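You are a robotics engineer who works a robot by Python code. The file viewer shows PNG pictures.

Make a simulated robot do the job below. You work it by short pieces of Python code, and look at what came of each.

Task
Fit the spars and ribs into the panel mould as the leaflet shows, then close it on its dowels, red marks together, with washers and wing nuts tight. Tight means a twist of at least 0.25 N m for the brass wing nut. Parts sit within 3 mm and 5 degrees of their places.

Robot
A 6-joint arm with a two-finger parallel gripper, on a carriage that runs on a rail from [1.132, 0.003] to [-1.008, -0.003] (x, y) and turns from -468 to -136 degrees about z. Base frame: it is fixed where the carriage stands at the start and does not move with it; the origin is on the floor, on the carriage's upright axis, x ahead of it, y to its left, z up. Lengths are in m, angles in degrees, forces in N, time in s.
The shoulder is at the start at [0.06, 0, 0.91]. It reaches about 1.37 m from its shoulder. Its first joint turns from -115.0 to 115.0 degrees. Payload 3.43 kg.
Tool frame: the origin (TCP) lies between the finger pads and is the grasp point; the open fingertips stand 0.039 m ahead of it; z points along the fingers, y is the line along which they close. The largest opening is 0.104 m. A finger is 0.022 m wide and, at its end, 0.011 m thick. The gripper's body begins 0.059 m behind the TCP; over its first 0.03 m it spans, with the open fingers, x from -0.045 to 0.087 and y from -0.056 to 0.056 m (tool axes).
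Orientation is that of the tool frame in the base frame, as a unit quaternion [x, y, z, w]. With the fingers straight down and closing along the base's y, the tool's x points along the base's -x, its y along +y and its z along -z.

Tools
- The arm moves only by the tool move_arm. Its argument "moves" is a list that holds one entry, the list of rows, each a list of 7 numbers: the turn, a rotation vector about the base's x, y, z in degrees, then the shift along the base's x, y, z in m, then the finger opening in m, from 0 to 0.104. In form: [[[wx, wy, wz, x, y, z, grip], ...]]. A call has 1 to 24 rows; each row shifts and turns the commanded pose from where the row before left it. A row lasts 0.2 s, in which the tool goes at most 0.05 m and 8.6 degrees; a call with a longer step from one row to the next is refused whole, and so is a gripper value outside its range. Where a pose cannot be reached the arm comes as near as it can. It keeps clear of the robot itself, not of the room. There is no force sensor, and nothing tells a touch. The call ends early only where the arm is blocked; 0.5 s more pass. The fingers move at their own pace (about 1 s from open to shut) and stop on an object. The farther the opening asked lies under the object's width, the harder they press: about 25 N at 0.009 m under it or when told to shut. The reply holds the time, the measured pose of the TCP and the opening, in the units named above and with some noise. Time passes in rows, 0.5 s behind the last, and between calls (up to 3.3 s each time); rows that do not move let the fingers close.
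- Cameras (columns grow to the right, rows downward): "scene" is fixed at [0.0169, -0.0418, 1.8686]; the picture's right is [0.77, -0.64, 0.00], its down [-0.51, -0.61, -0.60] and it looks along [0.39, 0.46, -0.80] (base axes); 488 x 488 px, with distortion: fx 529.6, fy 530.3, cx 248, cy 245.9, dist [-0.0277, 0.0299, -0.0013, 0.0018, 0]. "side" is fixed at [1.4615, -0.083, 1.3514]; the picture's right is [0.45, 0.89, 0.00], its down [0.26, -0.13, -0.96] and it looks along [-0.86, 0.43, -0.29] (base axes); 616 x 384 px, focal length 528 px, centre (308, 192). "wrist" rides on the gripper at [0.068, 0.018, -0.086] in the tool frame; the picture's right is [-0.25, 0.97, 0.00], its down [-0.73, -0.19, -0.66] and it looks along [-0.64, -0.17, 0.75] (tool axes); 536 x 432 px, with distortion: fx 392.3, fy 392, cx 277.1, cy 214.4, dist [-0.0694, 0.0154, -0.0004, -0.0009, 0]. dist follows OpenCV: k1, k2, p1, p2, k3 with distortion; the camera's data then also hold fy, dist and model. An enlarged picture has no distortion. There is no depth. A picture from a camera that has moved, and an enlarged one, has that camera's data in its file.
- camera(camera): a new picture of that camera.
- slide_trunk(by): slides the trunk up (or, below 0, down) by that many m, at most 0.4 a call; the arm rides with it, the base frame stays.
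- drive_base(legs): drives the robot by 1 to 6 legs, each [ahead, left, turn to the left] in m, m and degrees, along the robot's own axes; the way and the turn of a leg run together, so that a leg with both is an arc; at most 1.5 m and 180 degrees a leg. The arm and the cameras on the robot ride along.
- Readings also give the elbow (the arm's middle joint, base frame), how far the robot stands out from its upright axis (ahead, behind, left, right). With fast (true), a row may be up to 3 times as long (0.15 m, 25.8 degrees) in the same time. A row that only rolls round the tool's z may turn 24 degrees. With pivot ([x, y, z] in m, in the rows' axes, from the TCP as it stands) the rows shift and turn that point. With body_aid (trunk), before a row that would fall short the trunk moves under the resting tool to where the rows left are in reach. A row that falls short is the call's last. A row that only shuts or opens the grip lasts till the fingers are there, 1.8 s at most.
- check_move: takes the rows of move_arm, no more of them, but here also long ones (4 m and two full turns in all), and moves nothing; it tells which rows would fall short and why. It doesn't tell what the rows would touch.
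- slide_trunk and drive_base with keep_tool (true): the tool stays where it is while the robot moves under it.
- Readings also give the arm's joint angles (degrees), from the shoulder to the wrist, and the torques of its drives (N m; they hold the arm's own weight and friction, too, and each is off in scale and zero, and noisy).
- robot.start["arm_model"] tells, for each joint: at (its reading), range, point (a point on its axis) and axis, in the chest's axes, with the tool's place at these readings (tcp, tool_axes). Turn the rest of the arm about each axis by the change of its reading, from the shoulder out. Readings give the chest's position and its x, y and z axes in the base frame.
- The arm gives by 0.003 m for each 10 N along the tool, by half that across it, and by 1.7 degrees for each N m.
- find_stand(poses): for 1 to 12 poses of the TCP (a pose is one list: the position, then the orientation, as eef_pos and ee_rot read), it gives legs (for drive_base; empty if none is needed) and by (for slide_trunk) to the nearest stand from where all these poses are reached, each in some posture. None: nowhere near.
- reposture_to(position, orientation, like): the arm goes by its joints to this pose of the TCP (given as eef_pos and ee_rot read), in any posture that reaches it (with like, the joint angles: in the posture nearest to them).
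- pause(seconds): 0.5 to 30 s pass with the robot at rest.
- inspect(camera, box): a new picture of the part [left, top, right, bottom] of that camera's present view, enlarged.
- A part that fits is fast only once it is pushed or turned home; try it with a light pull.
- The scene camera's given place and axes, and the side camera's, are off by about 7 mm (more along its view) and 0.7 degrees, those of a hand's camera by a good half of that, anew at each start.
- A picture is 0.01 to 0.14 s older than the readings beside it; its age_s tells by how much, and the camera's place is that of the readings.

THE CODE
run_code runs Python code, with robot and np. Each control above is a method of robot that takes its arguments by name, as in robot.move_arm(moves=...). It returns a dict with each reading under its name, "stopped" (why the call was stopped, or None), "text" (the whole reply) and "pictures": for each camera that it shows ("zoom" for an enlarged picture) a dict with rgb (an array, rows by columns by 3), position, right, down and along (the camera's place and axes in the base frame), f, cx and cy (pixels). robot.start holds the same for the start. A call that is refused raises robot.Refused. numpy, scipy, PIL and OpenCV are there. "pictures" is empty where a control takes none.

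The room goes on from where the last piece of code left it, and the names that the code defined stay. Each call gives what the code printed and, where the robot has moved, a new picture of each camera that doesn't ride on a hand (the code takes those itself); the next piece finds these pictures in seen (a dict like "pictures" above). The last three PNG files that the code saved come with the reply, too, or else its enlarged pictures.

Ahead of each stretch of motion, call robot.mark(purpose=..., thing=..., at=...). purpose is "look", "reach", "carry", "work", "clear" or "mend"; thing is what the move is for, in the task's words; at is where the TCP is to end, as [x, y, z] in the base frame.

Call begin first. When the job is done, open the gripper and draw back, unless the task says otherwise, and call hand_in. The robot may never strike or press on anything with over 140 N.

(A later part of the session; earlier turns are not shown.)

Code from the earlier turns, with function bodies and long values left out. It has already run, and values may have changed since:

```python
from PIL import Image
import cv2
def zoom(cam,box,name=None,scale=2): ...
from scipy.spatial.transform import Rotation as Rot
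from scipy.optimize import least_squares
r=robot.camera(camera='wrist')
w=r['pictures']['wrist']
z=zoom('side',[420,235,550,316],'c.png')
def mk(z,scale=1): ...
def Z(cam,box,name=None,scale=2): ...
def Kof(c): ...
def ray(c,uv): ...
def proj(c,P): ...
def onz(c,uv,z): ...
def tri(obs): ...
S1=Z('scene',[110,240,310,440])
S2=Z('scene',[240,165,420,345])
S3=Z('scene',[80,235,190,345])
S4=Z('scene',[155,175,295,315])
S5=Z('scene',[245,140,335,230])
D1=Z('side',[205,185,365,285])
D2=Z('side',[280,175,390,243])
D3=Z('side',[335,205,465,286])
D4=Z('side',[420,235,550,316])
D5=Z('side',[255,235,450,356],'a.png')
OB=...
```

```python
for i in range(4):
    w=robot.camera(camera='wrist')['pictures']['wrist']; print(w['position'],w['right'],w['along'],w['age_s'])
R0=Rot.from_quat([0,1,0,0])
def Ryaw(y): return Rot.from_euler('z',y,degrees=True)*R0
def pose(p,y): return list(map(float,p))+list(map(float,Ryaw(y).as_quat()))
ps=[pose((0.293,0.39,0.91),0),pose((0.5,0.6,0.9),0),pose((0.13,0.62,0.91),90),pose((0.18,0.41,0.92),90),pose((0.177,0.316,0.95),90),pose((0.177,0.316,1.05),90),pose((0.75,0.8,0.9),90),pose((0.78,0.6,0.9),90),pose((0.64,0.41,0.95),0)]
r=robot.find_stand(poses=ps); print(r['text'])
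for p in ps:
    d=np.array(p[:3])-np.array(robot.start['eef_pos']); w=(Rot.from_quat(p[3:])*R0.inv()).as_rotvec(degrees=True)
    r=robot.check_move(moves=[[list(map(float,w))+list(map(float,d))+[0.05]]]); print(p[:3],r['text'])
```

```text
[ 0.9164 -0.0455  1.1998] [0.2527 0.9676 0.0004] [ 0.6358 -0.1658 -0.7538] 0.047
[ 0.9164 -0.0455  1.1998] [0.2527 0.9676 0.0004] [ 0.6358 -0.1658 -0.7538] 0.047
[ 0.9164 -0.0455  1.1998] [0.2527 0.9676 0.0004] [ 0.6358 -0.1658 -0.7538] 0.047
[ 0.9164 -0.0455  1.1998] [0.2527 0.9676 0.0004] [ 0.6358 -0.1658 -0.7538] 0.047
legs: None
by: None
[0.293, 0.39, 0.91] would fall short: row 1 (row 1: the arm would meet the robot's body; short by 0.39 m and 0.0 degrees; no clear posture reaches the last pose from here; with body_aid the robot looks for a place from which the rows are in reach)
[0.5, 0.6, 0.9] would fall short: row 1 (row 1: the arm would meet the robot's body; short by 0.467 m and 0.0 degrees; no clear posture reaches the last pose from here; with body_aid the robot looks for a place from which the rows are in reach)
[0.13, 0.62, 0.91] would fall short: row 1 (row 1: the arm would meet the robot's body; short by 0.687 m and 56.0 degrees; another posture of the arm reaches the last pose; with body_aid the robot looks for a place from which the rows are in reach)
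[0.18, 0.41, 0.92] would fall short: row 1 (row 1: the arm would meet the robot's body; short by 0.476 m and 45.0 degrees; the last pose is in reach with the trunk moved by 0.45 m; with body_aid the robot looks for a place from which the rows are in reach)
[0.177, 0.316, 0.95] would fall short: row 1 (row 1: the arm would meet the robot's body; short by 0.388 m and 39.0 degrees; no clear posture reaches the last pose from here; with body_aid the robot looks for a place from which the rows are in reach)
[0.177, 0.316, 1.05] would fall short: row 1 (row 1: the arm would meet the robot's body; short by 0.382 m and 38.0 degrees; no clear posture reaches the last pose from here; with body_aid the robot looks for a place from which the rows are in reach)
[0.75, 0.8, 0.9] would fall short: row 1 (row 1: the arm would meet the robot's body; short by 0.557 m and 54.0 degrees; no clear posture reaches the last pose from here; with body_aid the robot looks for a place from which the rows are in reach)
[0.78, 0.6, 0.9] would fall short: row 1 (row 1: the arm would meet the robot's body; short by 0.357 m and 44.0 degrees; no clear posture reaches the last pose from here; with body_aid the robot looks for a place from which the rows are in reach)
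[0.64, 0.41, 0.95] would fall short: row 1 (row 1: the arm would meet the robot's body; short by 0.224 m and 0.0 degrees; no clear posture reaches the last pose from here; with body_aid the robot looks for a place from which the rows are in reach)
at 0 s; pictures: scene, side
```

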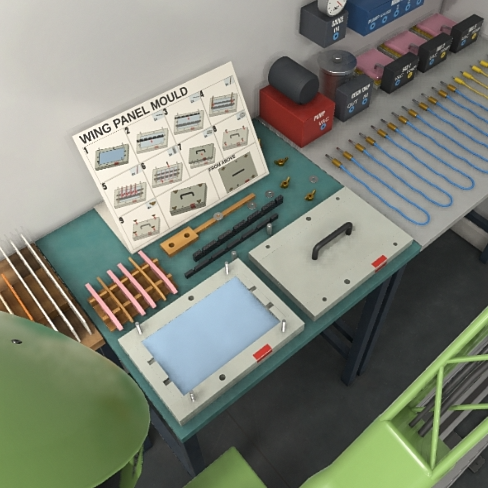

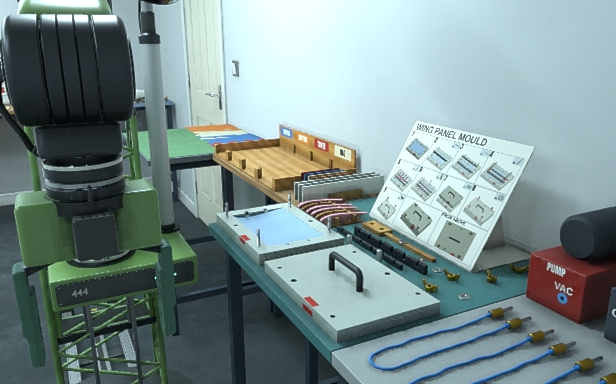

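```python
for p in ps:
    r=robot.find_stand(poses=[p]); print(p[:3],r['text'].replace('\n',' '))
print()
for idx in ([0,1],[0,1,2,3],[0,1,2,3,4,5],[0,1,2,3,4,5,8],[0,1,2,3,4,5,7,8],[0,4,6,7]):
    r=robot.find_stand(poses=[ps[i] for i in idx]); print(idx,r['text'].replace('\n',' '))
for a in range(0,60,5):
    rr=0.9; p=np.array([0.06+rr*np.cos(np.radians(a)),rr*np.sin(np.radians(a)),1.11])
    r=robot.check_move(moves=[[[0,0,0]+list(map(float,p-np.array(robot.start['eef_pos'])))+[0.1]]]); print(a,r['text'][:110])
```

```text
[0.293, 0.39, 0.91] legs: [[0.0, 0.0, -15.0]] by: 0.1
[0.5, 0.6, 0.9] legs: [[0.0, 0.0, -15.0]] by: 0.1
[0.13, 0.62, 0.91] legs: [] by: 0.0
[0.18, 0.41, 0.92] legs: [[-0.0777, -0.0002, 0.0], [0.0, 0.0, -15.0]] by: 0.0
[0.177, 0.316, 0.95] legs: [[0.0723, 0.0002, 0.0]] by: -0.4
[0.177, 0.316, 1.05] legs: [[0.0723, 0.0002, 0.0]] by: -0.3
[0.75, 0.8, 0.9] legs: [[0.3723, 0.001, 0.0]] by: 0.1
[0.78, 0.6, 0.9] legs: [[0.0723, 0.0002, 0.0], [0.0, 0.0, 30.0]] by: 0.0
[0.64, 0.41, 0.95] legs: [[-0.0777, -0.0002, 0.0], [0.0, 0.0, 15.0]] by: 0.0

[0, 1] legs: [[0.0, 0.0, -15.0]] by: 0.1
[0, 1, 2, 3] legs: [[0.0, 0.0, -15.0]] by: 0.4
[0, 1, 2, 3, 4, 5] legs: [[-0.2277, -0.0006, 0.0], [0.0, 0.0, -30.0]] by: 0.1
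[0, 1, 2, 3, 4, 5, 8] legs: None by: None
[0, 1, 2, 3, 4, 5, 7, 8] legs: None by: None
[0, 4, 6, 7] legs: None by: None
0 every row is in reach
5 every row is in reach
10 every row is in reach
15 every row is in reach
20 would fall short: row 1 (row 1: the arm would meet the robot's body; short by 0.024 m and 0.0 degrees; the las
25 would fall short: row 1 (row 1: the arm would meet the robot's body; short by 0.103 m and 0.0 degrees; no clea
30 would fall short: row 1 (row 1: the arm would meet the robot's body; short by 0.181 m and 0.0 degrees; no clea
35 would fall short: row 1 (row 1: the arm would meet the robot's body; short by 0.257 m and 0.0 degrees; no clea
40 would fall short: row 1 (row 1: the arm would meet the robot's body; short by 0.332 m and 0.0 degrees; no clea
45 would fall short: row 1 (row 1: the arm would meet the robot's body; short by 0.404 m and 0.0 degrees; no clea
50 would fall short: row 1 (row 1: the arm would meet the robot's body; short by 0.475 m and 0.0 degrees; no clea
55 would fall short: row 1 (row 1: the arm would meet the robot's body; short by 0.543 m and 0.0 degrees; no clea
at 0 s; pictures: scene, side
```

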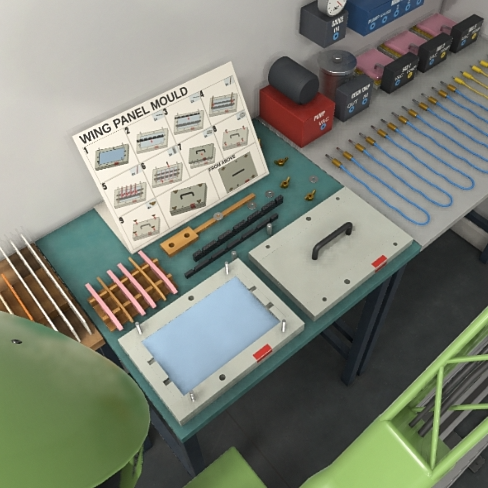

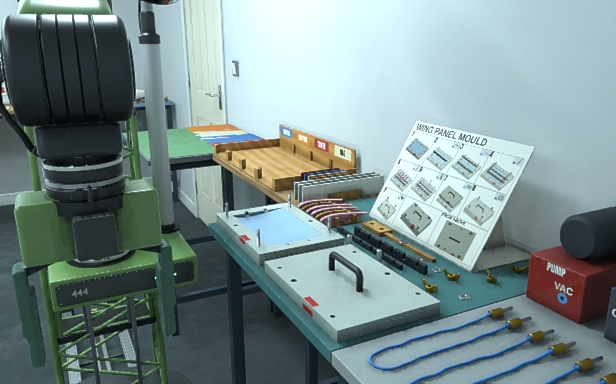

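```python
print('n4',onz(D4,(938,312),0.875), onz(S5,(150,55),0.875))
SF=mk(robot.camera(camera='scene')['pictures']['scene']); DF=mk(robot.camera(camera='side')['pictures']['side'])
print('leaf top',tri([(SF,(232,62)),(DF,(535,146))]),tri([(SF,(73,136)),(DF,(416,121))]))
print('pump top',tri([(SF,(300,130)),(DF,(529,254))]))
print('dish',tri([(SF,(16,342)),(DF,(146,-20))]))
p0=np.array(robot.start['eef_pos'])
def ok(path,yaw=0):
    rows=[];q=p0
    for p in path:
        rows.append([0,0,0]+list(map(float,np.array(p)-q))+[0.1]); q=np.array(p)
    return robot.check_move(moves=[rows])['text']
for z in (0.70,0.80,0.90,1.05):
  print('z',z)
  for a in (15,5,-10,-25,-40,-60):
    d=np.array([np.cos(np.radians(a)),np.sin(np.radians(a)),0]); P=lambda r:np.array([0.06,0,z])+d*r
    t1=ok([P(0.8),P(0.2)]); t2=ok([P(0.8),P(1.4)])
    import re
    f=lambda t:(re.findall(r'row (\d):',t)[:1],re.findall(r'short by ([\d.]+) m',t)[:1],t[t.find(':',25)+1:][:38])
    print(a,f(t1),f(t2))
```

```text
n4 [0.7435 0.7784 0.875 ] [0.7418 0.7779 0.875 ]
leaf top (array([0.6995, 0.8332, 1.1249]), array([0.0006, 0.0006])) (array([0.2812, 0.848 , 1.1189]), array([0.0015, 0.0015]))
pump top (array([0.8183, 0.704 , 0.9445]), array([0.0077, 0.0077]))
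dish (array([-0.0047,  0.2047,  1.4903]), array([0.0141, 0.0141]))
z 0.7
15 (['2'], ['0.271'], ' joint 3 at its end (1 is at the shoul') (['2'], ['0.247'], ' the arm is stretched; short by 0.247 ')
5 (['2'], ['0.275'], ' joint 3 at its end (1 is at the shoul') (['2'], ['0.246'], ' the arm is stretched; short by 0.246 ')
-10 (['2'], ['0.274'], ' joint 3 at its end (1 is at the shoul') (['2'], ['0.245'], ' the arm is stretched; short by 0.245 ')
-25 (['1'], ['0.149'], " the arm would meet the robot's body; ") (['1'], ['0.149'], " the arm would meet the robot's body; ")
-40 (['1'], ['0.382'], " the arm would meet the robot's body; ") (['1'], ['0.382'], " the arm would meet the robot's body; ")
-60 (['1'], ['0.636'], " the arm would meet the robot's body; ") (['1'], ['0.636'], " the arm would meet the robot's body; ")
z 0.8
15 (['2'], ['0.263'], ' joint 3 at its end (1 is at the shoul') (['2'], ['0.249'], ' the arm is stretched; short by 0.249 ')
5 (['2'], ['0.262'], ' joint 3 at its end (1 is at the shoul') (['2'], ['0.251'], ' the arm is stretched; short by 0.251 ')
-10 (['2'], ['0.26'], ' joint 3 at its end (1 is at the shoul') (['2'], ['0.251'], ' the arm is stretched; short by 0.251 ')
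-25 (['1'], ['0.129'], " the arm would meet the robot's body; ") (['1'], ['0.129'], " the arm would meet the robot's body; ")
-40 (['1'], ['0.35'], " the arm would meet the robot's body; ") (['1'], ['0.35'], " the arm would meet the robot's body; ")
-60 (['1'], ['0.608'], " the arm would meet the robot's body; ") (['1'], ['0.608'], " the arm would meet the robot's body; ")
z 0.9
15 (['2'], ['0.227'], ' joint 3 at its end (1 is at the shoul') (['2'], ['0.265'], ' the arm is stretched; short by 0.265 ')
5 (['2'], ['0.225'], ' joint 3 at its end (1 is at the shoul') (['2'], ['0.266'], ' the arm is stretched; short by 0.266 ')
-10 (['2'], ['0.226'], ' joint 3 at its end (1 is at the shoul') (['2'], ['0.264'], ' the arm is stretched; short by 0.264 ')
-25 (['1'], ['0.112'], " the arm would meet the robot's body; ") (['1'], ['0.112'], " the arm would meet the robot's body; ")
-40 (['1'], ['0.327'], " the arm would meet the robot's body; ") (['1'], ['0.327'], " the arm would meet the robot's body; ")
-60 (['1'], ['0.588'], " the arm would meet the robot's body; ") (['1'], ['0.588'], " the arm would meet the robot's body; ")
z 1.05
15 (['2'], ['0.143'], " the arm would meet the robot's body; ") (['2'], ['0.302'], ' the arm is stretched; short by 0.302 ')
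5 (['2'], ['0.139'], " the arm would meet the robot's body; ") (['2'], ['0.303'], ' the arm is stretched; short by 0.303 ')
-10 (['2'], ['0.133'], " the arm would meet the robot's body; ") (['2'], ['0.303'], ' the arm is stretched; short by 0.303 ')
-25 (['1'], ['0.096'], " the arm would meet the robot's body; ") (['1'], ['0.096'], " the arm would meet the robot's body; ")
-40 (['1'], ['0.307'], " the arm would meet the robot's body; ") (['1'], ['0.307'], " the arm would meet the robot's body; ")
-60 (['1'], ['0.57'], " the arm would meet the robot's body; ") (['1'], ['0.57'], " the arm would meet the robot's body; ")
at 0 s; pictures: scene, side
```

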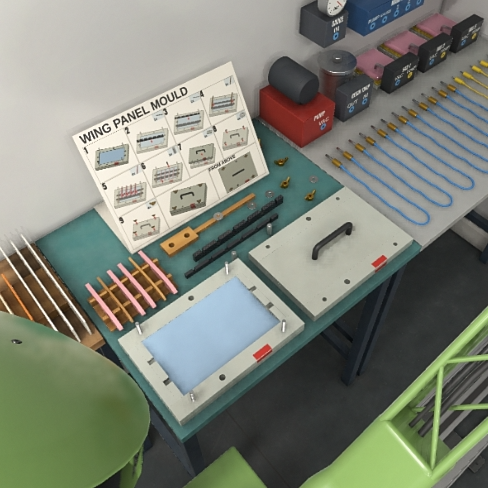

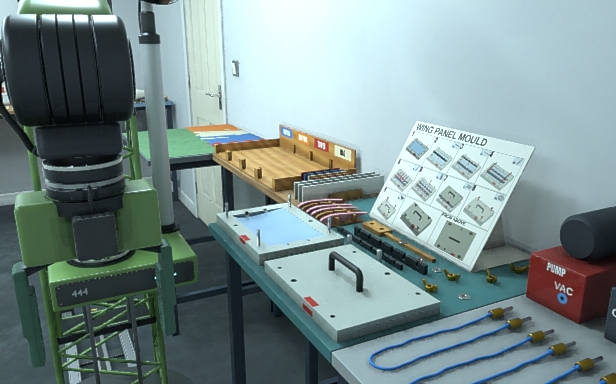

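```python
c=Z('side',[0,150,260,384],'a.png'); c=Z('side',[0,0,260,160],'b.png')
for z in (0.75,0.9,1.1):
  for r_ in (0.5,0.65,0.8,1.0,1.1):
    out=[]
    for sgn in (1,-1):
        P=lambda a:np.array([0.06+r_*np.cos(np.radians(a)),r_*np.sin(np.radians(a)),z])
        A=[0]+[sgn*a for a in range(4,92,4)]
        t=ok([P(a) for a in A])
        m=re.findall(r'row (\d+):',t); s=re.findall(r'short by ([\d.]+) m',t)
        out.append((round(A[int(m[0])-1]-sgn*np.degrees(float(s[0])/r_),1) if m else 'all'))
    print(z,r_,out)
```

```text
0.75 0.5 [np.float64(18.5), np.float64(-18.2)]
0.75 0.65 [np.float64(18.4), np.float64(-18.5)]
0.75 0.8 [np.float64(18.5), np.float64(-18.4)]
0.75 1.0 [np.float64(18.5), np.float64(-18.4)]
0.75 1.1 [np.float64(18.5), np.float64(-18.4)]
0.9 0.5 [np.float64(18.4), np.float64(-18.4)]
0.9 0.65 [np.float64(18.5), np.float64(-18.5)]
0.9 0.8 [np.float64(18.5), np.float64(-18.4)]
0.9 1.0 [np.float64(18.5), np.float64(-18.5)]
0.9 1.1 [np.float64(18.5), np.float64(-18.4)]
1.1 0.5 [np.float64(18.3), np.float64(-18.5)]
1.1 0.65 [np.float64(18.4), np.float64(-18.5)]
1.1 0.8 [np.float64(18.4), np.float64(-18.5)]
1.1 1.0 [np.float64(18.4), np.float64(-18.5)]
1.1 1.1 [np.float64(-1.2), np.float64(1.2)]
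at 0 s; pictures: scene, side, a.png, b.png
```

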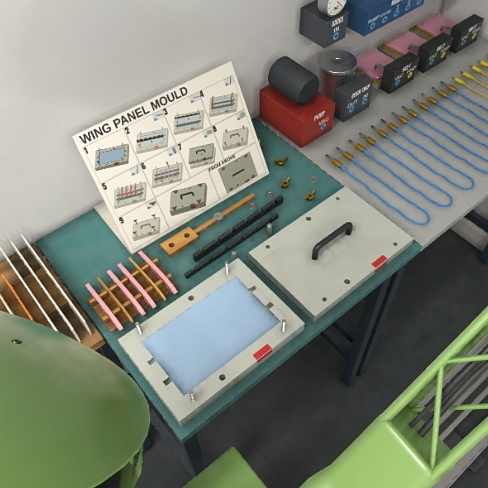

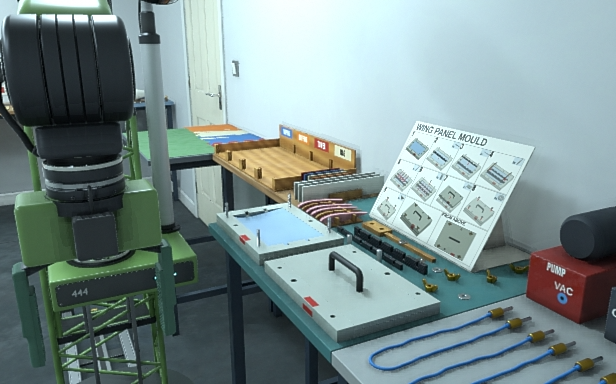

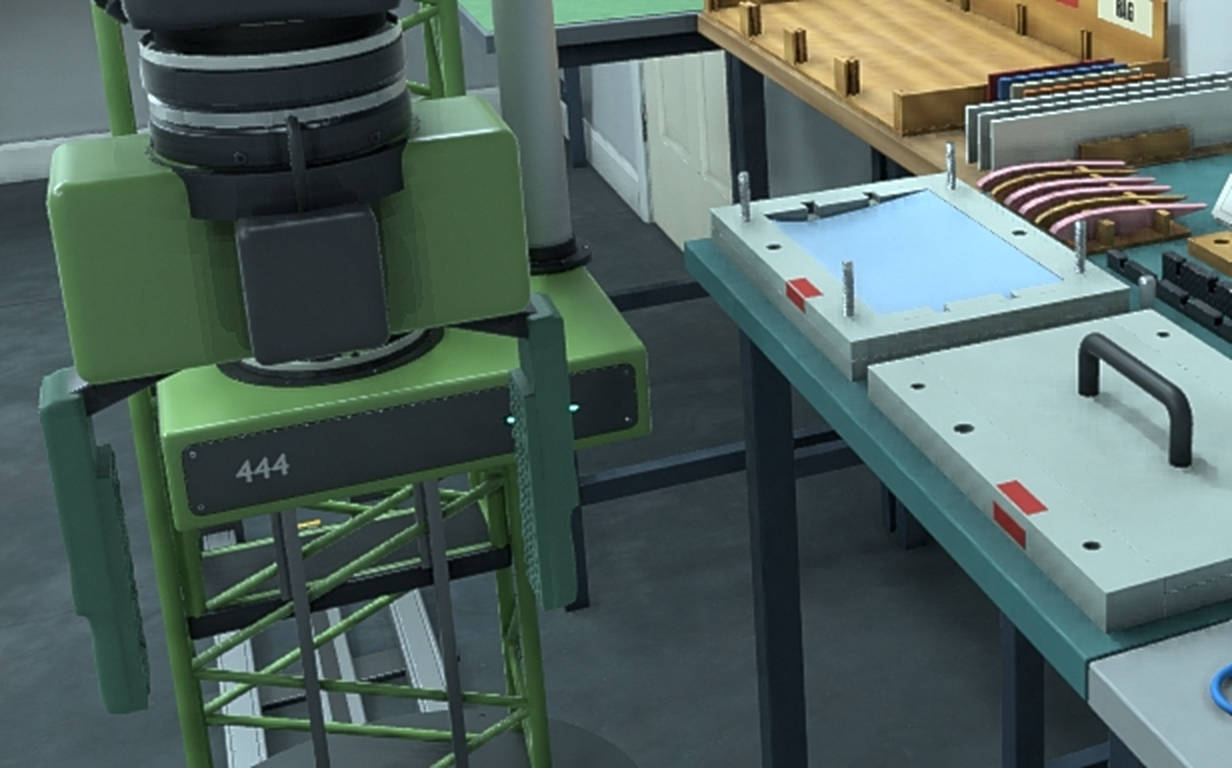

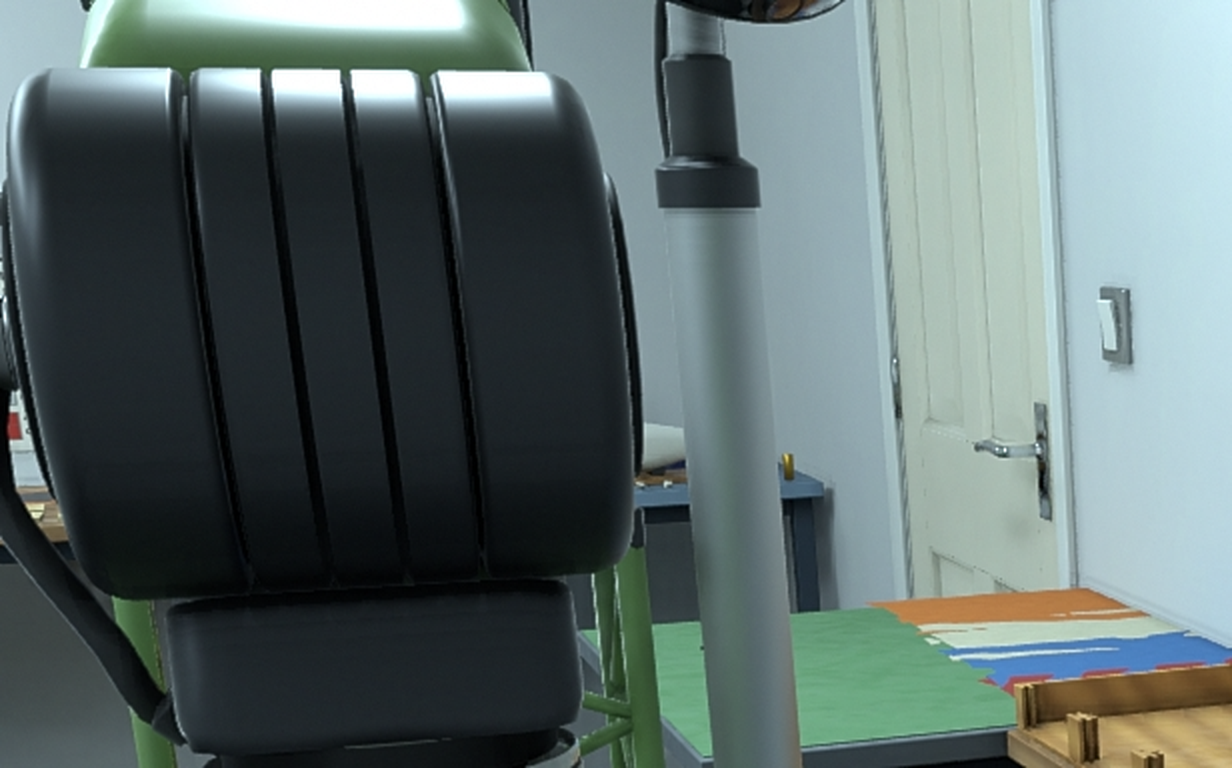

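```python
print(robot.start['pictures'].keys())
W0=mk(robot.camera(camera='wrist')['pictures']['wrist'],2)
Rt=Rot.from_quat(robot.start['ee_rot']).as_matrix(); pt=np.array(robot.start['eef_pos'])
print(robot.start['eef_pos'],robot.start['ee_rot'])
print('cam in tool',Rt.T@(W0['p']-pt)); print(Rt.T@W0['R'])
def draw(c,pts,name,col=(255,0,0),lines=(),r=4):
    im=c['im'].copy()
    for P in pts:
        u=proj(c,P)
        if np.all(np.abs(u)<1e4): cv2.circle(im,(int(round(u[0]*16)),int(round(u[1]*16))),r*16,col,1,cv2.LINE_AA,4)
    for L in lines:
        u=proj(c,L)
        if np.all(np.abs(u)<1e5): cv2.polylines(im,[np.round(u*16).astype(np.int32)],False,col,1,cv2.LINE_AA,4)
    Image.fromarray(im).save(name)
pads=[pt+Rt@np.array([x,y,z]) for x in(-.011,.011) for y in(-.052,.052) for z in(0.039,0,-0.02)]
A0=Z('wrist',[0,110,260,340],scale=2);draw(A0,pads,'a.png')
B0=Z('wrist',[400,30,536,270],scale=2);draw(B0,pads,'b.png')
print({k:v for k,v in A0.items() if k!='im'})
```

```text
dict_keys(['scene', 'wrist', 'side'])
[0.986, -0.0625, 1.1131] [0.0, 1.0, 0.0, 0.0]
cam in tool [ 0.0696  0.017  -0.0867]
[[-0.2527 -0.7293 -0.6358]
 [ 0.9675 -0.1907 -0.1658]
 [-0.0004 -0.6571  0.7538]]
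{'p': array([ 0.9164, -0.0455,  1.1998]), 'R': array([[ 0.2527,  0.7293,  0.6358],
       [ 0.9675, -0.1907, -0.1658],
       [ 0.0004,  0.6571, -0.7538]]), 'f': 1425.0, 'fy': 1425.0, 'cx': 1066.9, 'cy': 393.3, 'dist': array([0., 0., 0., 0., 0.]), 'cam': 'wrist'}
at 0 s; pictures: a.png, b.png
```

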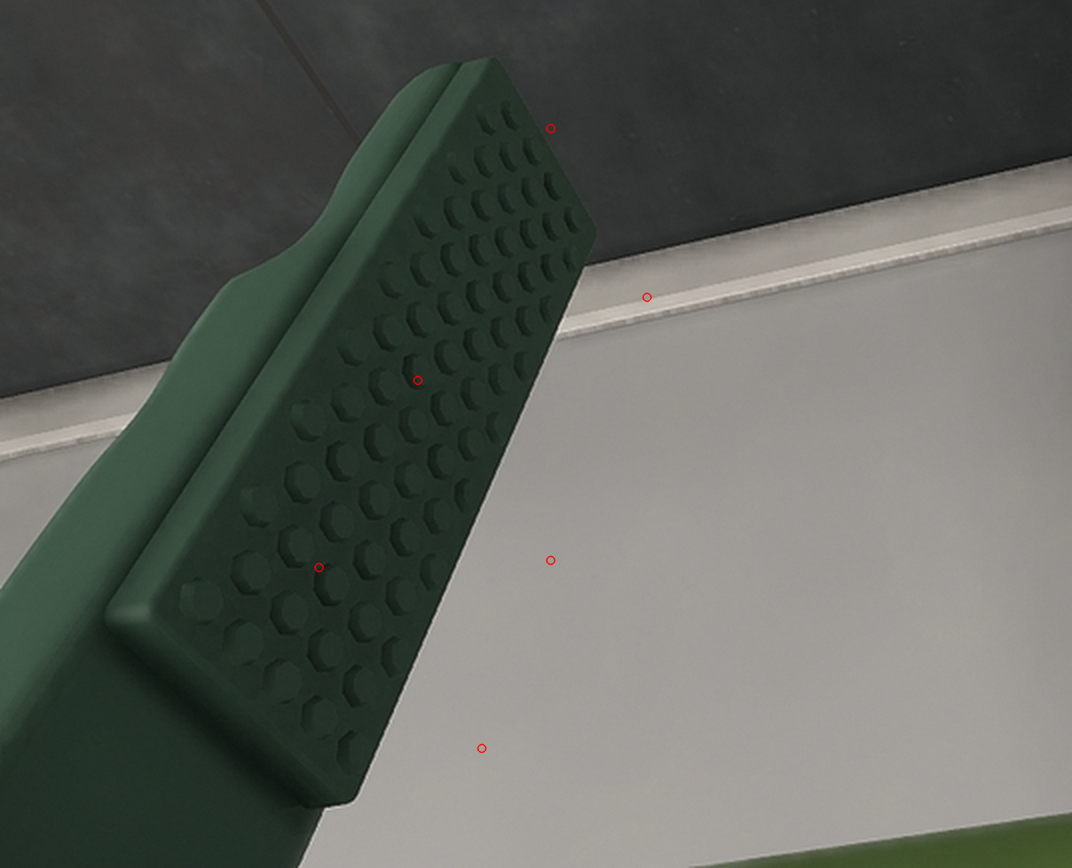

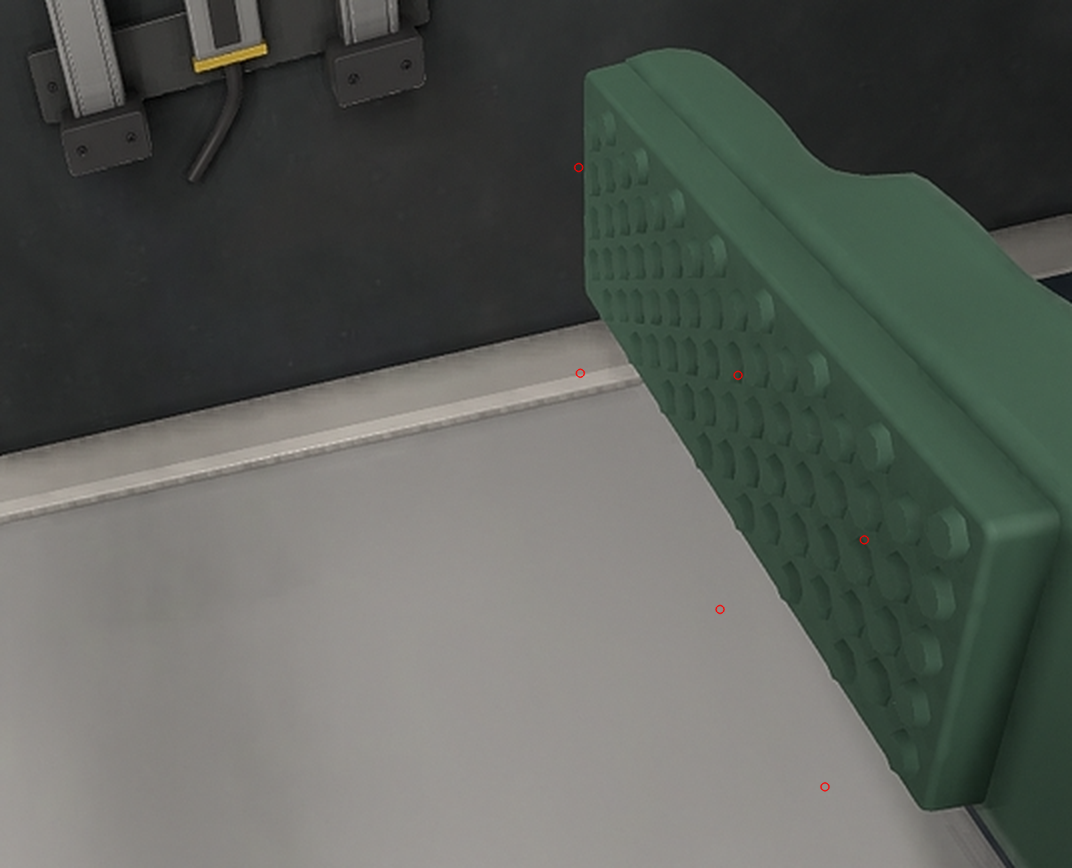

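```python
def enh(c,name,g=None,lo=None,hi=None):
    im=c['im'].astype(float)
    gr=im.mean(2)
    lo=np.percentile(gr,1) if lo is None else lo; hi=np.percentile(gr,99) if hi is None else hi
    im=np.clip((im-lo)/(hi-lo),0,1)**(g or 1)
    Image.fromarray((im*255).astype(np.uint8)).save(name)
A1=Z('wrist',[30,115,164,223]);enh(A1,'a.png',lo=20,hi=90)
A2=Z('wrist',[10,222,144,330]);enh(A2,'b.png',lo=20,hi=90)
```

```text
at 0 s; pictures: a.png, b.png
```

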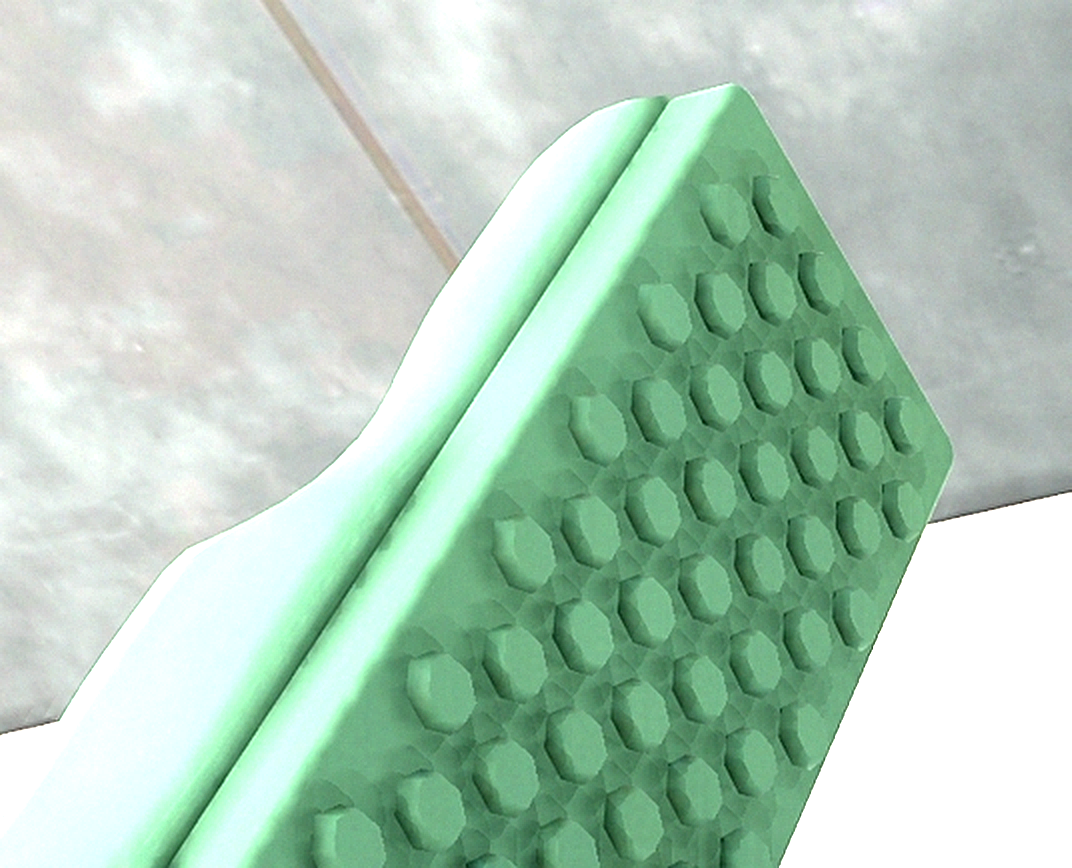

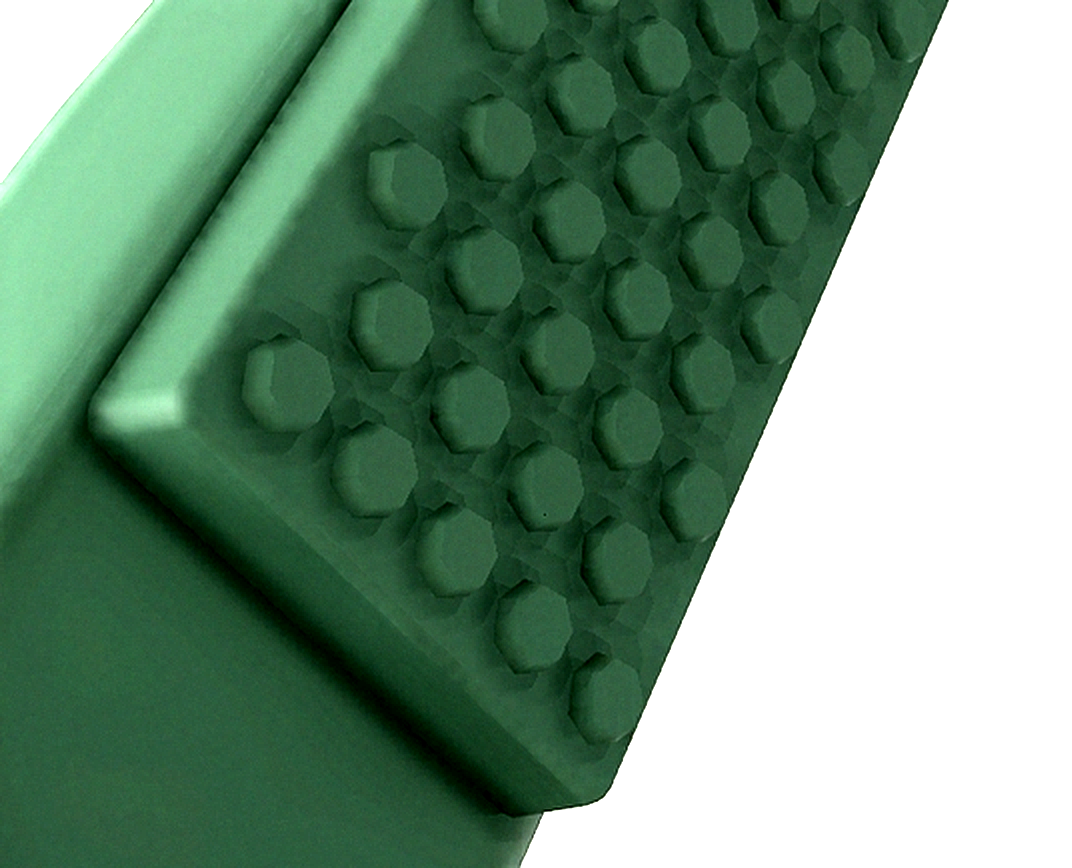

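```python
B1=Z('wrist',[402,36,536,144]);enh(B1,'a.png',lo=35,hi=125)
B2=Z('wrist',[402,148,536,256]);enh(B2,'b.png',lo=35,hi=125)
```

```text
at 0 s; pictures: a.png, b.png
```

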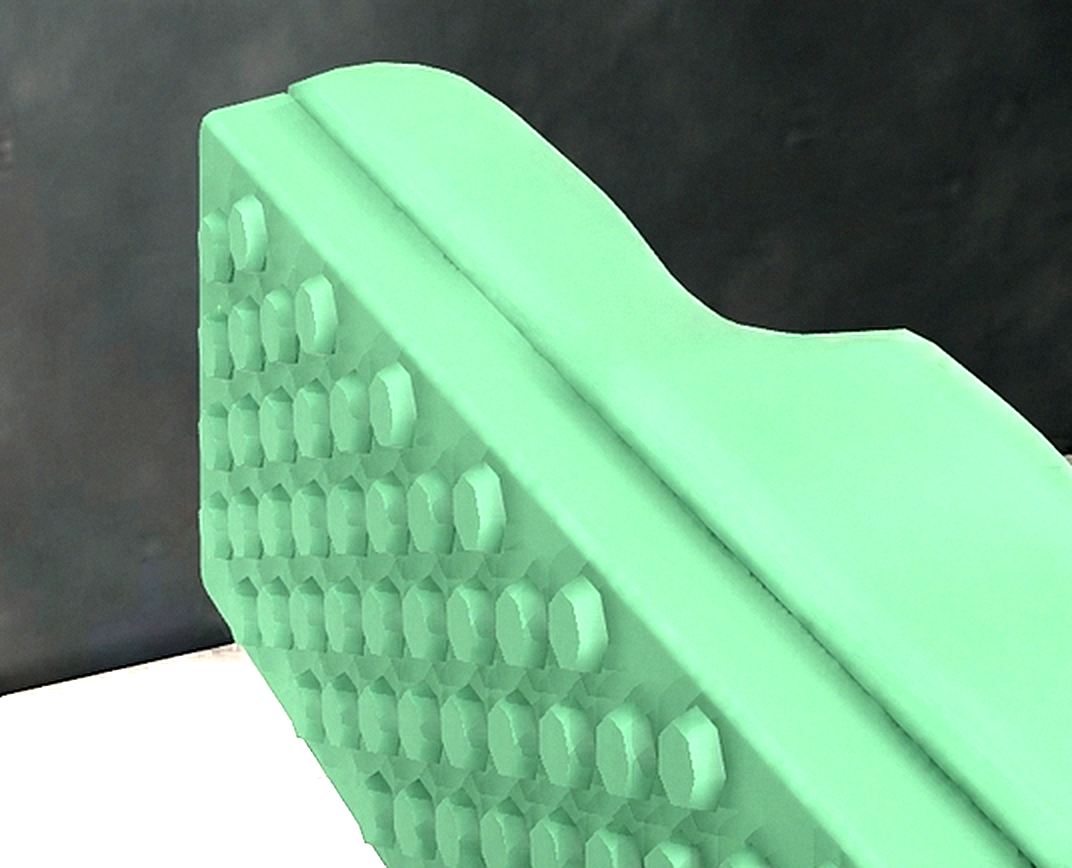

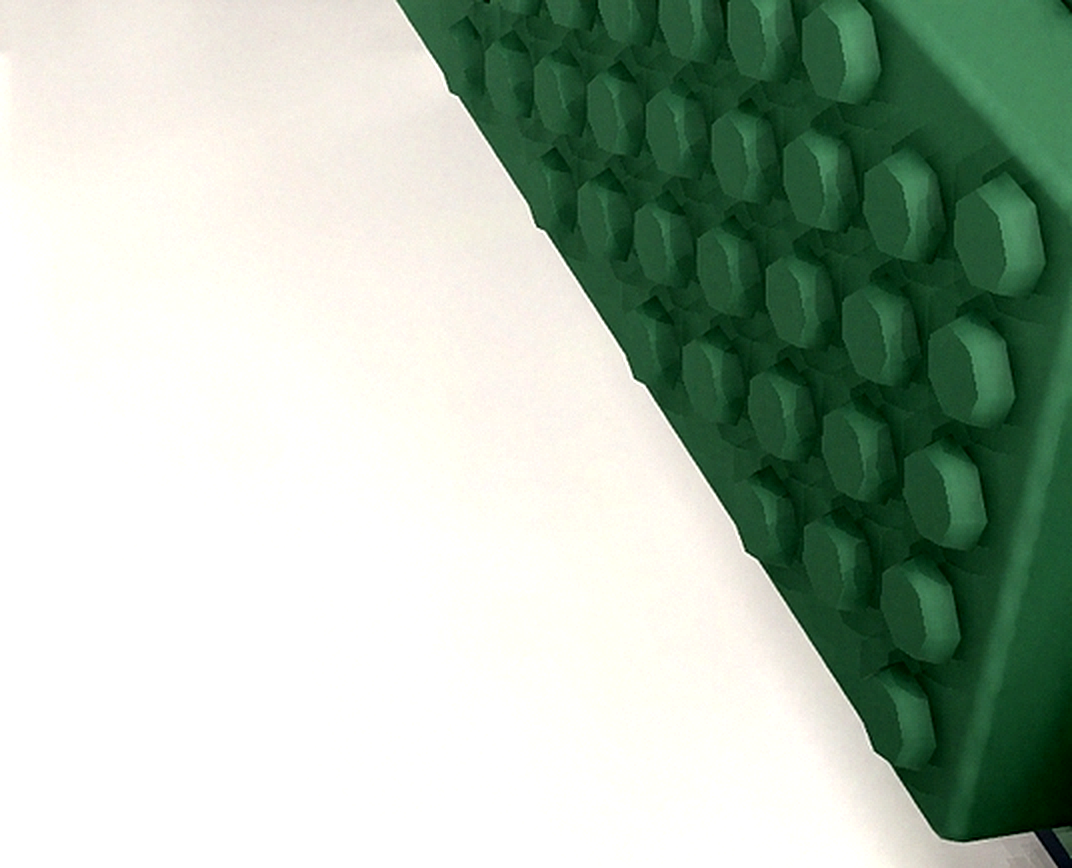

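```python
PADOBS=[]
def addp(c,s,L):
    for j,i,u,v in L: PADOBS.append((s,j,i,np.array([(u-c['cx'])/c['f'],(v-c['cy'])/c['fy']]),0.1041))
addp(A2,-1,[(0,4,299,379),(0,2,383,466),(0,0,464,548),(0,-2,539,624),(0,-4,611,697),(1,3,400,321),(1,1,479,404),(1,-1,553,484),(1,-3,623,559),(2,4,416,181),(2,2,493,266),(2,0,566,349),(2,-2,634,426),(2,-4,699,497),(3,3,506,134),(3,1,577,217),(3,-1,644,297),(3,-3,709,372),(4,2,588,92),(4,0,654,173),(4,-2,716,250),(4,-4,775,323)])
addp(A1,-1,[(4,4,357,846),(6,4,449,690),(8,4,530,551),(10,4,604,426),(12,4,671,314),(14,4,731,212),(15,3,777,205),(15,1,825,281),(15,-1,868,353),(15,-3,908,424),(14,2,778,290),(14,0,821,366),(14,-2,865,438),(14,-4,906,508),(13,3,726,302),(13,1,773,380),(13,-1,819,454),(13,-3,862,525),(11,3,665,409),(11,1,716,488),(11,-1,765,565),(11,-3,812,637),(12,2,721,395),(12,0,770,470),(12,-2,817,544),(12,-4,858,616)])
addp(B2,1,[(0,4,981,240),(0,2,954,374),(0,0,929,497),(0,-2,905,612),(0,-4,885,718),(1,3,887,208),(1,1,864,337),(1,-1,843,455),(1,-3,824,565),(2,4,826,54),(2,2,805,182),(2,0,786,301),(2,-2,768,413),(2,-4,755,517)])
addp(B1,1,[(14,4,241,235),(12,4,309,317),(10,4,385,408),(8,4,470,511),(6,4,567,629),(4,4,678,761)])
Rc0=Rt.T@W0['R']; tc0=np.array([0.068,0.018,-0.086])
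def padres(x):
    Rc=Rot.from_rotvec(x[:3]).as_matrix()@Rc0; tc=tc0+x[3:6]; px,pz,z0=x[6:9]
    r=[]
    for s,j,i,n,g in PADOBS:
        q=Rc.T@(np.array([i*px,s*g/2,z0+j*pz])-tc); r+=list((q[:2]/q[2]-n)*3138)
    return np.array(r+[x[5]*1000])
s=least_squares(padres,[0,0,0,0,0,0,0.002,0.004,-0.025]); x=s.x
print(np.degrees(x[:3]),tc0+x[3:6],x[6:],np.sqrt(np.mean(s.fun**2)))
Rc=Rot.from_rotvec(x[:3]).as_matrix()@Rc0; tc=tc0+x[3:6]
def toolpt(c,uv,y):
    d=Rc@np.array([(uv[0]-c['cx'])/c['f'],(uv[1]-c['cy'])/c['fy'],1]); return tc+d*(y-tc[1])/d[1]
for c,uv,y in [(A1,(760,116),-.0525),(A1,(940,420),-.0525),(B1,(200,150),.0525),(B1,(200,550),.0525),(A2,(940,15),-.0525),(A2,(620,770),-.0525),(B2,(400,0),.0525),(B2,(930,816),.0525),(A2,(180,410),-.0525),(A1,(722,110),-.0525),(B1,(215,135),.0525)]:
    print(toolpt(c,uv,y))
```

```text
[ 0.2029 -0.2687  0.245 ] [ 0.061   0.0179 -0.086 ] [ 0.0021  0.0042 -0.0276] 1.479128383272891
[ 0.0092 -0.0525  0.0384]
[-0.0084 -0.0525  0.0385]
[0.0093 0.0525 0.0381]
[-0.0091  0.0525  0.0386]
[-0.0102 -0.0525  0.0085]
[-0.0104 -0.0525 -0.0292]
[-0.0103  0.0525  0.013 ]
[-0.0101  0.0525 -0.0298]
[ 0.0109 -0.0525 -0.0306]
[ 0.0111 -0.0525  0.0357]
[0.0106 0.0525 0.036 ]
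at 0 s; pictures: none, as the robot has not moved
```

```python
RCAL=Rc.copy(); TCAL=tc.copy(); PADP=x[6:].copy()
OB.update({
'p1n':[(S3,(369,837)),(D2,(201,357))],'p1t':[(S3,(61,434)),(D2,(694,279))],
'p4n':[(S3,(851,512)),(D2,(456,512))],'p4t':[(S3,(528,145)),(D2,(977,423))],
'y1n':[(S3,(469,768)),(D2,(248,386))],'y1t':[(S3,(158,374)),(D2,(747,306))],
'y2n':[(S3,(758,575)),(D2,(404,483))],'y2t':[(S3,(439,201)),(D2,(917,393))],
'p2t':[(S3,(252,316)),(D2,(803,334))],'p3t':[(S3,(346,258)),(D2,(858,363))],
'FsLf':[(S4,(278,570)),(D3,(180,210))],'FsLb':[(S4,(263,550)),(D3,(211,203))],'FsRf':[(S4,(893,155)),(D3,(846,578))],'FsRb':[(S4,(876,138)),(D3,(880,570))],'FsRfb':[(S4,(891,189)),(D3,(843,668))],
'RsLf':[(S4,(219,701)),(D3,(22,204))],'RsLb':[(S4,(206,686)),(D3,(49,199))],'RsRf':[(S4,(859,278)),(D3,(618,570))],'RsRb':[(S4,(845,263)),(D3,(647,563))],'RsRfb':[(S4,(857,301)),(D3,(617,622))],
'lFR':[(S2,(938,401)),(D5,(519,606))],'lBR':[(S2,(569,116)),(D5,(1171,423))],'lhFR':[(S2,(840,428)),(D5,(490,514))],'lhBR':[(S2,(528,181)),(D5,(1029,372))],'lFRb':[(S2,(934,425)),(D5,(520,683))],
})
for k,o in list(OB.items())[31:]:
    P,e=tri(o);print(k,P,e)
print('wood table',tri([(S3,(207,915)),(D2,(215,380))]))
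c=Z('scene',[125,345,185,405],'a.png');SP1=c
c=Z('scene',[235,275,295,335],'b.png');SP2=c
c=Z('side',[225,195,295,239],'c.png');DP1=c
```

```text
pump [0.8308 0.7022 0.866 ] [0.001 0.001]
p1n [0.1524 0.5382 0.8719] [0.0024 0.0024]
p1t [0.153  0.6855 0.8727] [0.0017 0.0017]
p4n [0.2931 0.5378 0.8745] [0.0027 0.0027]
p4t [0.2932 0.6851 0.8748] [0.0018 0.0018]
y1n [0.1806 0.5381 0.8726] [0.0022 0.0022]
y1t [0.1811 0.6854 0.8731] [0.0017 0.0017]
y2n [0.2652 0.5385 0.8729] [0.0027 0.0027]
y2t [0.2655 0.6851 0.8742] [0.0018 0.0018]
p2t [0.209  0.6856 0.8733] [0.0019 0.0019]
p3t [0.2371 0.6852 0.8738] [0.0017 0.0017]
FsLf [0.3824 0.5873 0.8774] [0.002 0.002]
FsLb [0.3832 0.5967 0.8782] [0.0019 0.0019]
FsRf [0.6603 0.5902 0.8827] [0.002 0.002]
FsRb [0.6607 0.5997 0.883 ] [0.0017 0.0017]
FsRfb [0.6616 0.5908 0.8618] [0.0012 0.0012]
RsLf [0.3394 0.5629 0.8689] [0.0021 0.0021]
RsLb [0.3398 0.5708 0.8689] [0.0025 0.0025]
RsRf [0.6175 0.5603 0.8734] [0.0019 0.0019]
RsRb [0.618  0.5682 0.8738] [0.0017 0.0017]
RsRfb [0.6177 0.5607 0.8604] [0.0019 0.0019]
lFR [0.8038 0.2959 0.8865] [0.0039 0.0039]
lBR [0.8025 0.5134 0.8869] [0.0015 0.0015]
lhFR [0.7595 0.3127 0.8864] [0.0032 0.0032]
lhBR [0.7586 0.4972 0.8864] [0.0014 0.0014]
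lFRb [0.8076 0.2947 0.8666] [0.0035 0.0035]
wood table (array([0.1144, 0.5592, 0.8504]), array([0.0037, 0.0037]))
at 0 s; pictures: a.png, b.png, c.png
```

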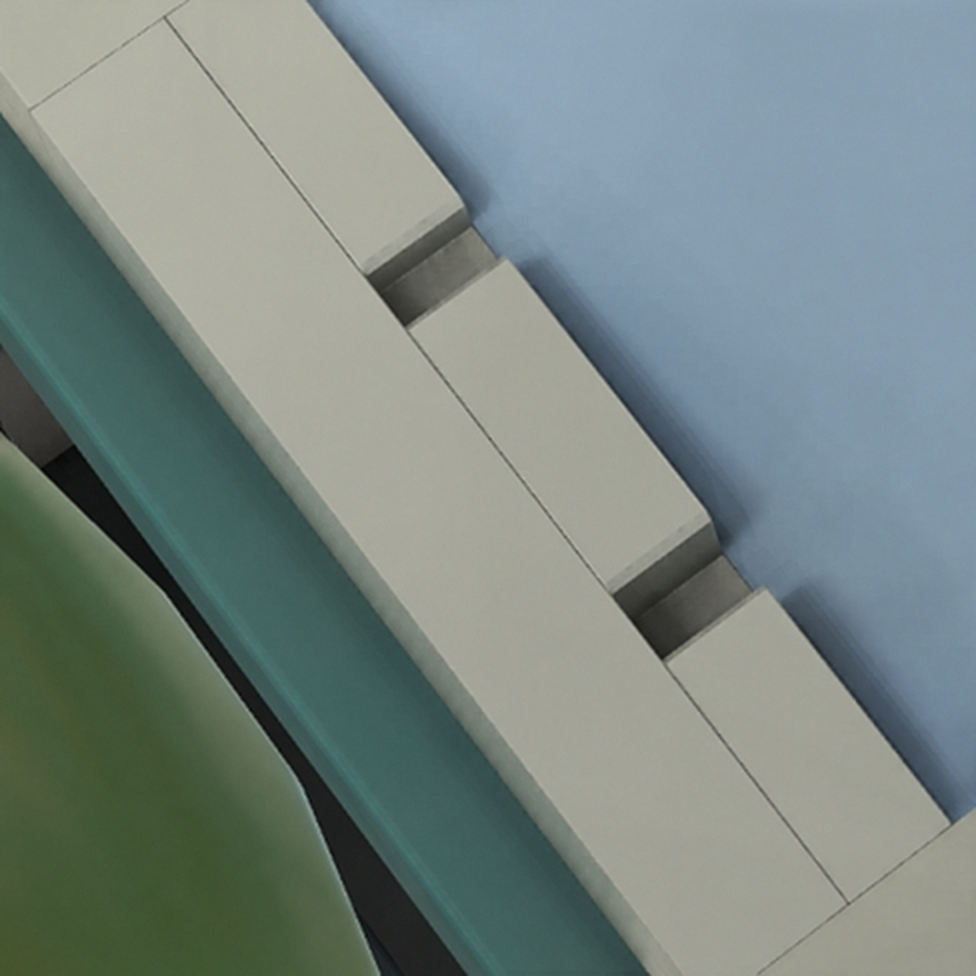

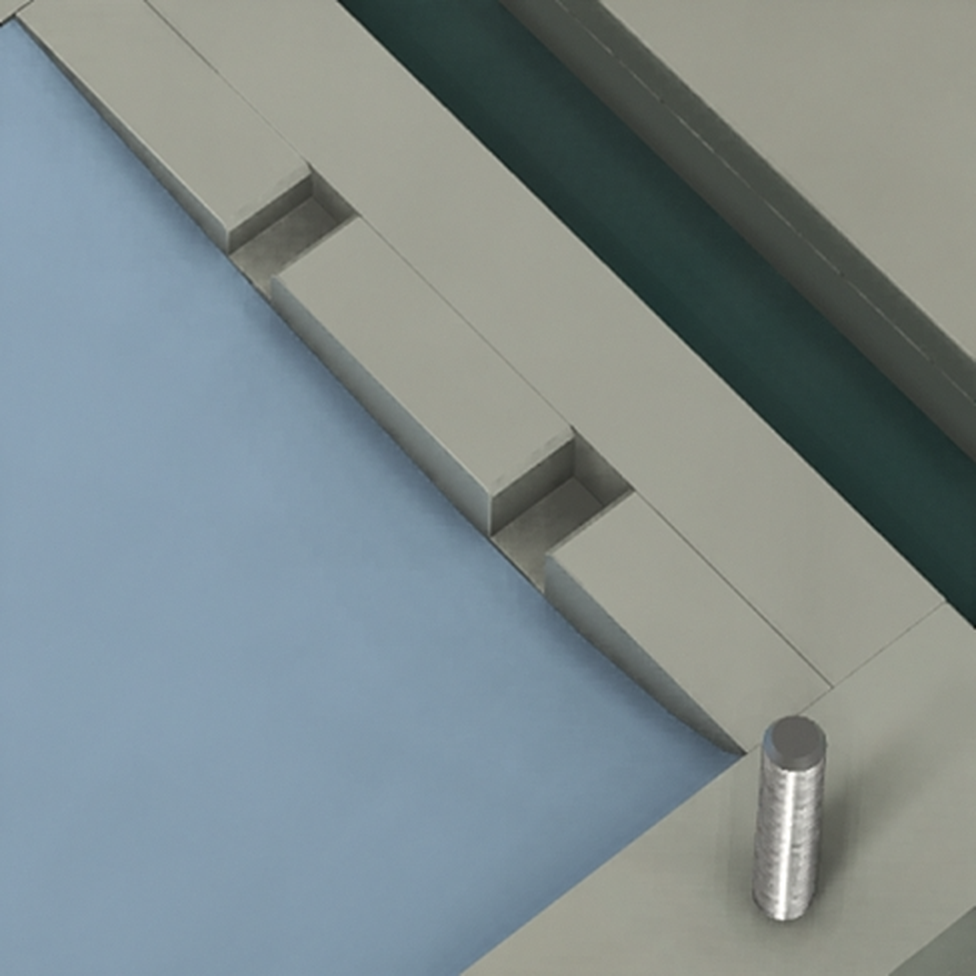

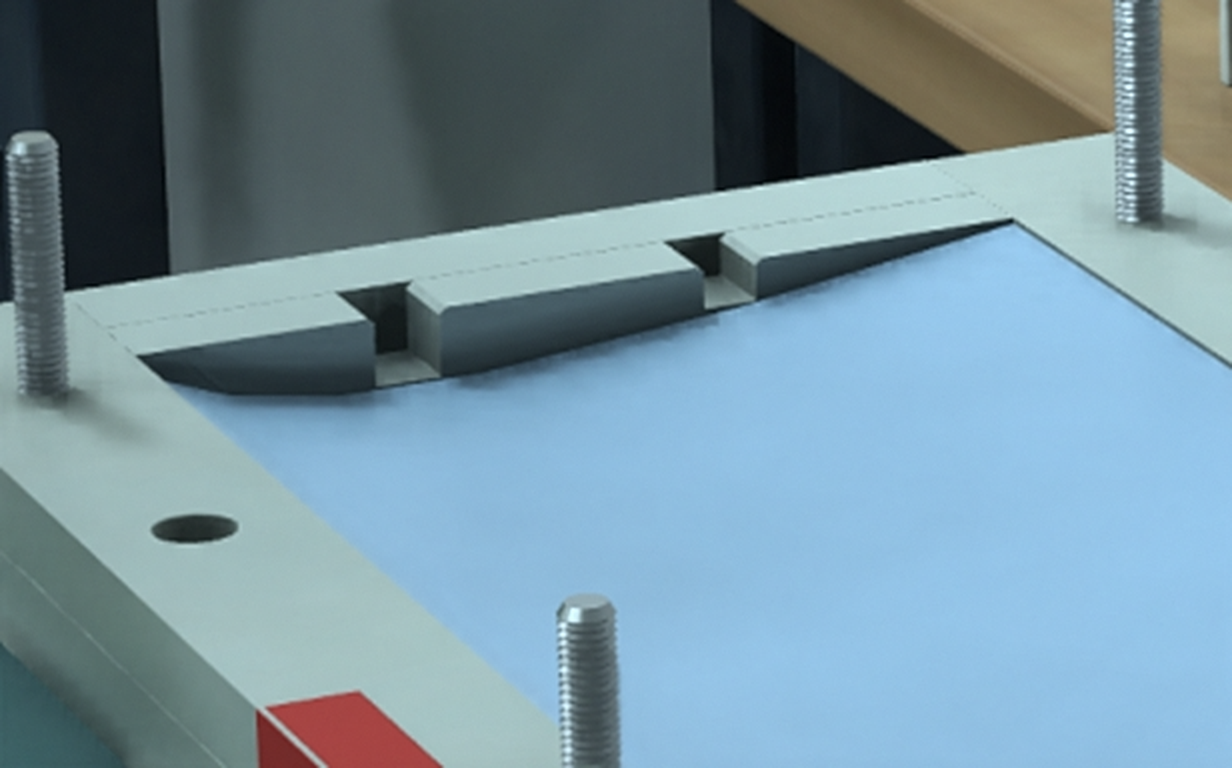

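```python
robot.mark(purpose='reach',thing='front spar',at=[0.522,0.594,0.905])
r=robot.drive_base(legs=[[-0.28,-0.0008,0],[0,0,39]])
print(r['text']); LAST=r
print(r['pictures'].keys())
w=robot.camera(camera='wrist')['pictures']['wrist']; W1=mk(w,2); Image.fromarray(W1['im']).save('a.png')
Rt=Rot.from_quat(r['ee_rot']).as_matrix(); pt=np.array(r['eef_pos'])
print('cam in tool',Rt.T@(W1['p']-pt), Rot.from_matrix(Rt.T@W1['R']@Rc0.T).as_rotvec(degrees=True))
for k,v in r['pictures'].items(): print(k,v['position'],v['along'])
```

```text
t: 4.0
eef_pos: [0.5267, 0.5694, 1.1132]
ee_rot: [-0.332, 0.943, 0.0, 0.0]
finger_gap: 0.1041
joint angles: [3.8, 39.5, 0.0, 67.0, 0.0, 73.6, -3.8]
joint torques: [3.39, -55.82, -2.37, -12.14, -0.17, -0.03, 0.52]
elbow: [0.1535, 0.3101, 1.4136]
trunk travel left (down, up): [-0.525, 0.465]
robot x, y, heading: [-0.2834, 0.0001, 38.9]
stands out: [1.367, 0.831, 0.703, 1.132]
chest position: [-0.2811, -0.001, 0.9095]
chest axes: [[0.7788, 0.6272, 0.0], [-0.6272, 0.7788, 0.0], [0.0, 0.0, 1.0]]
dict_keys([])
cam in tool [ 0.0695  0.0175 -0.0853] [ 0.0571  0.0615 -0.0435]
at 4 s; pictures: scene, side, a.png
```

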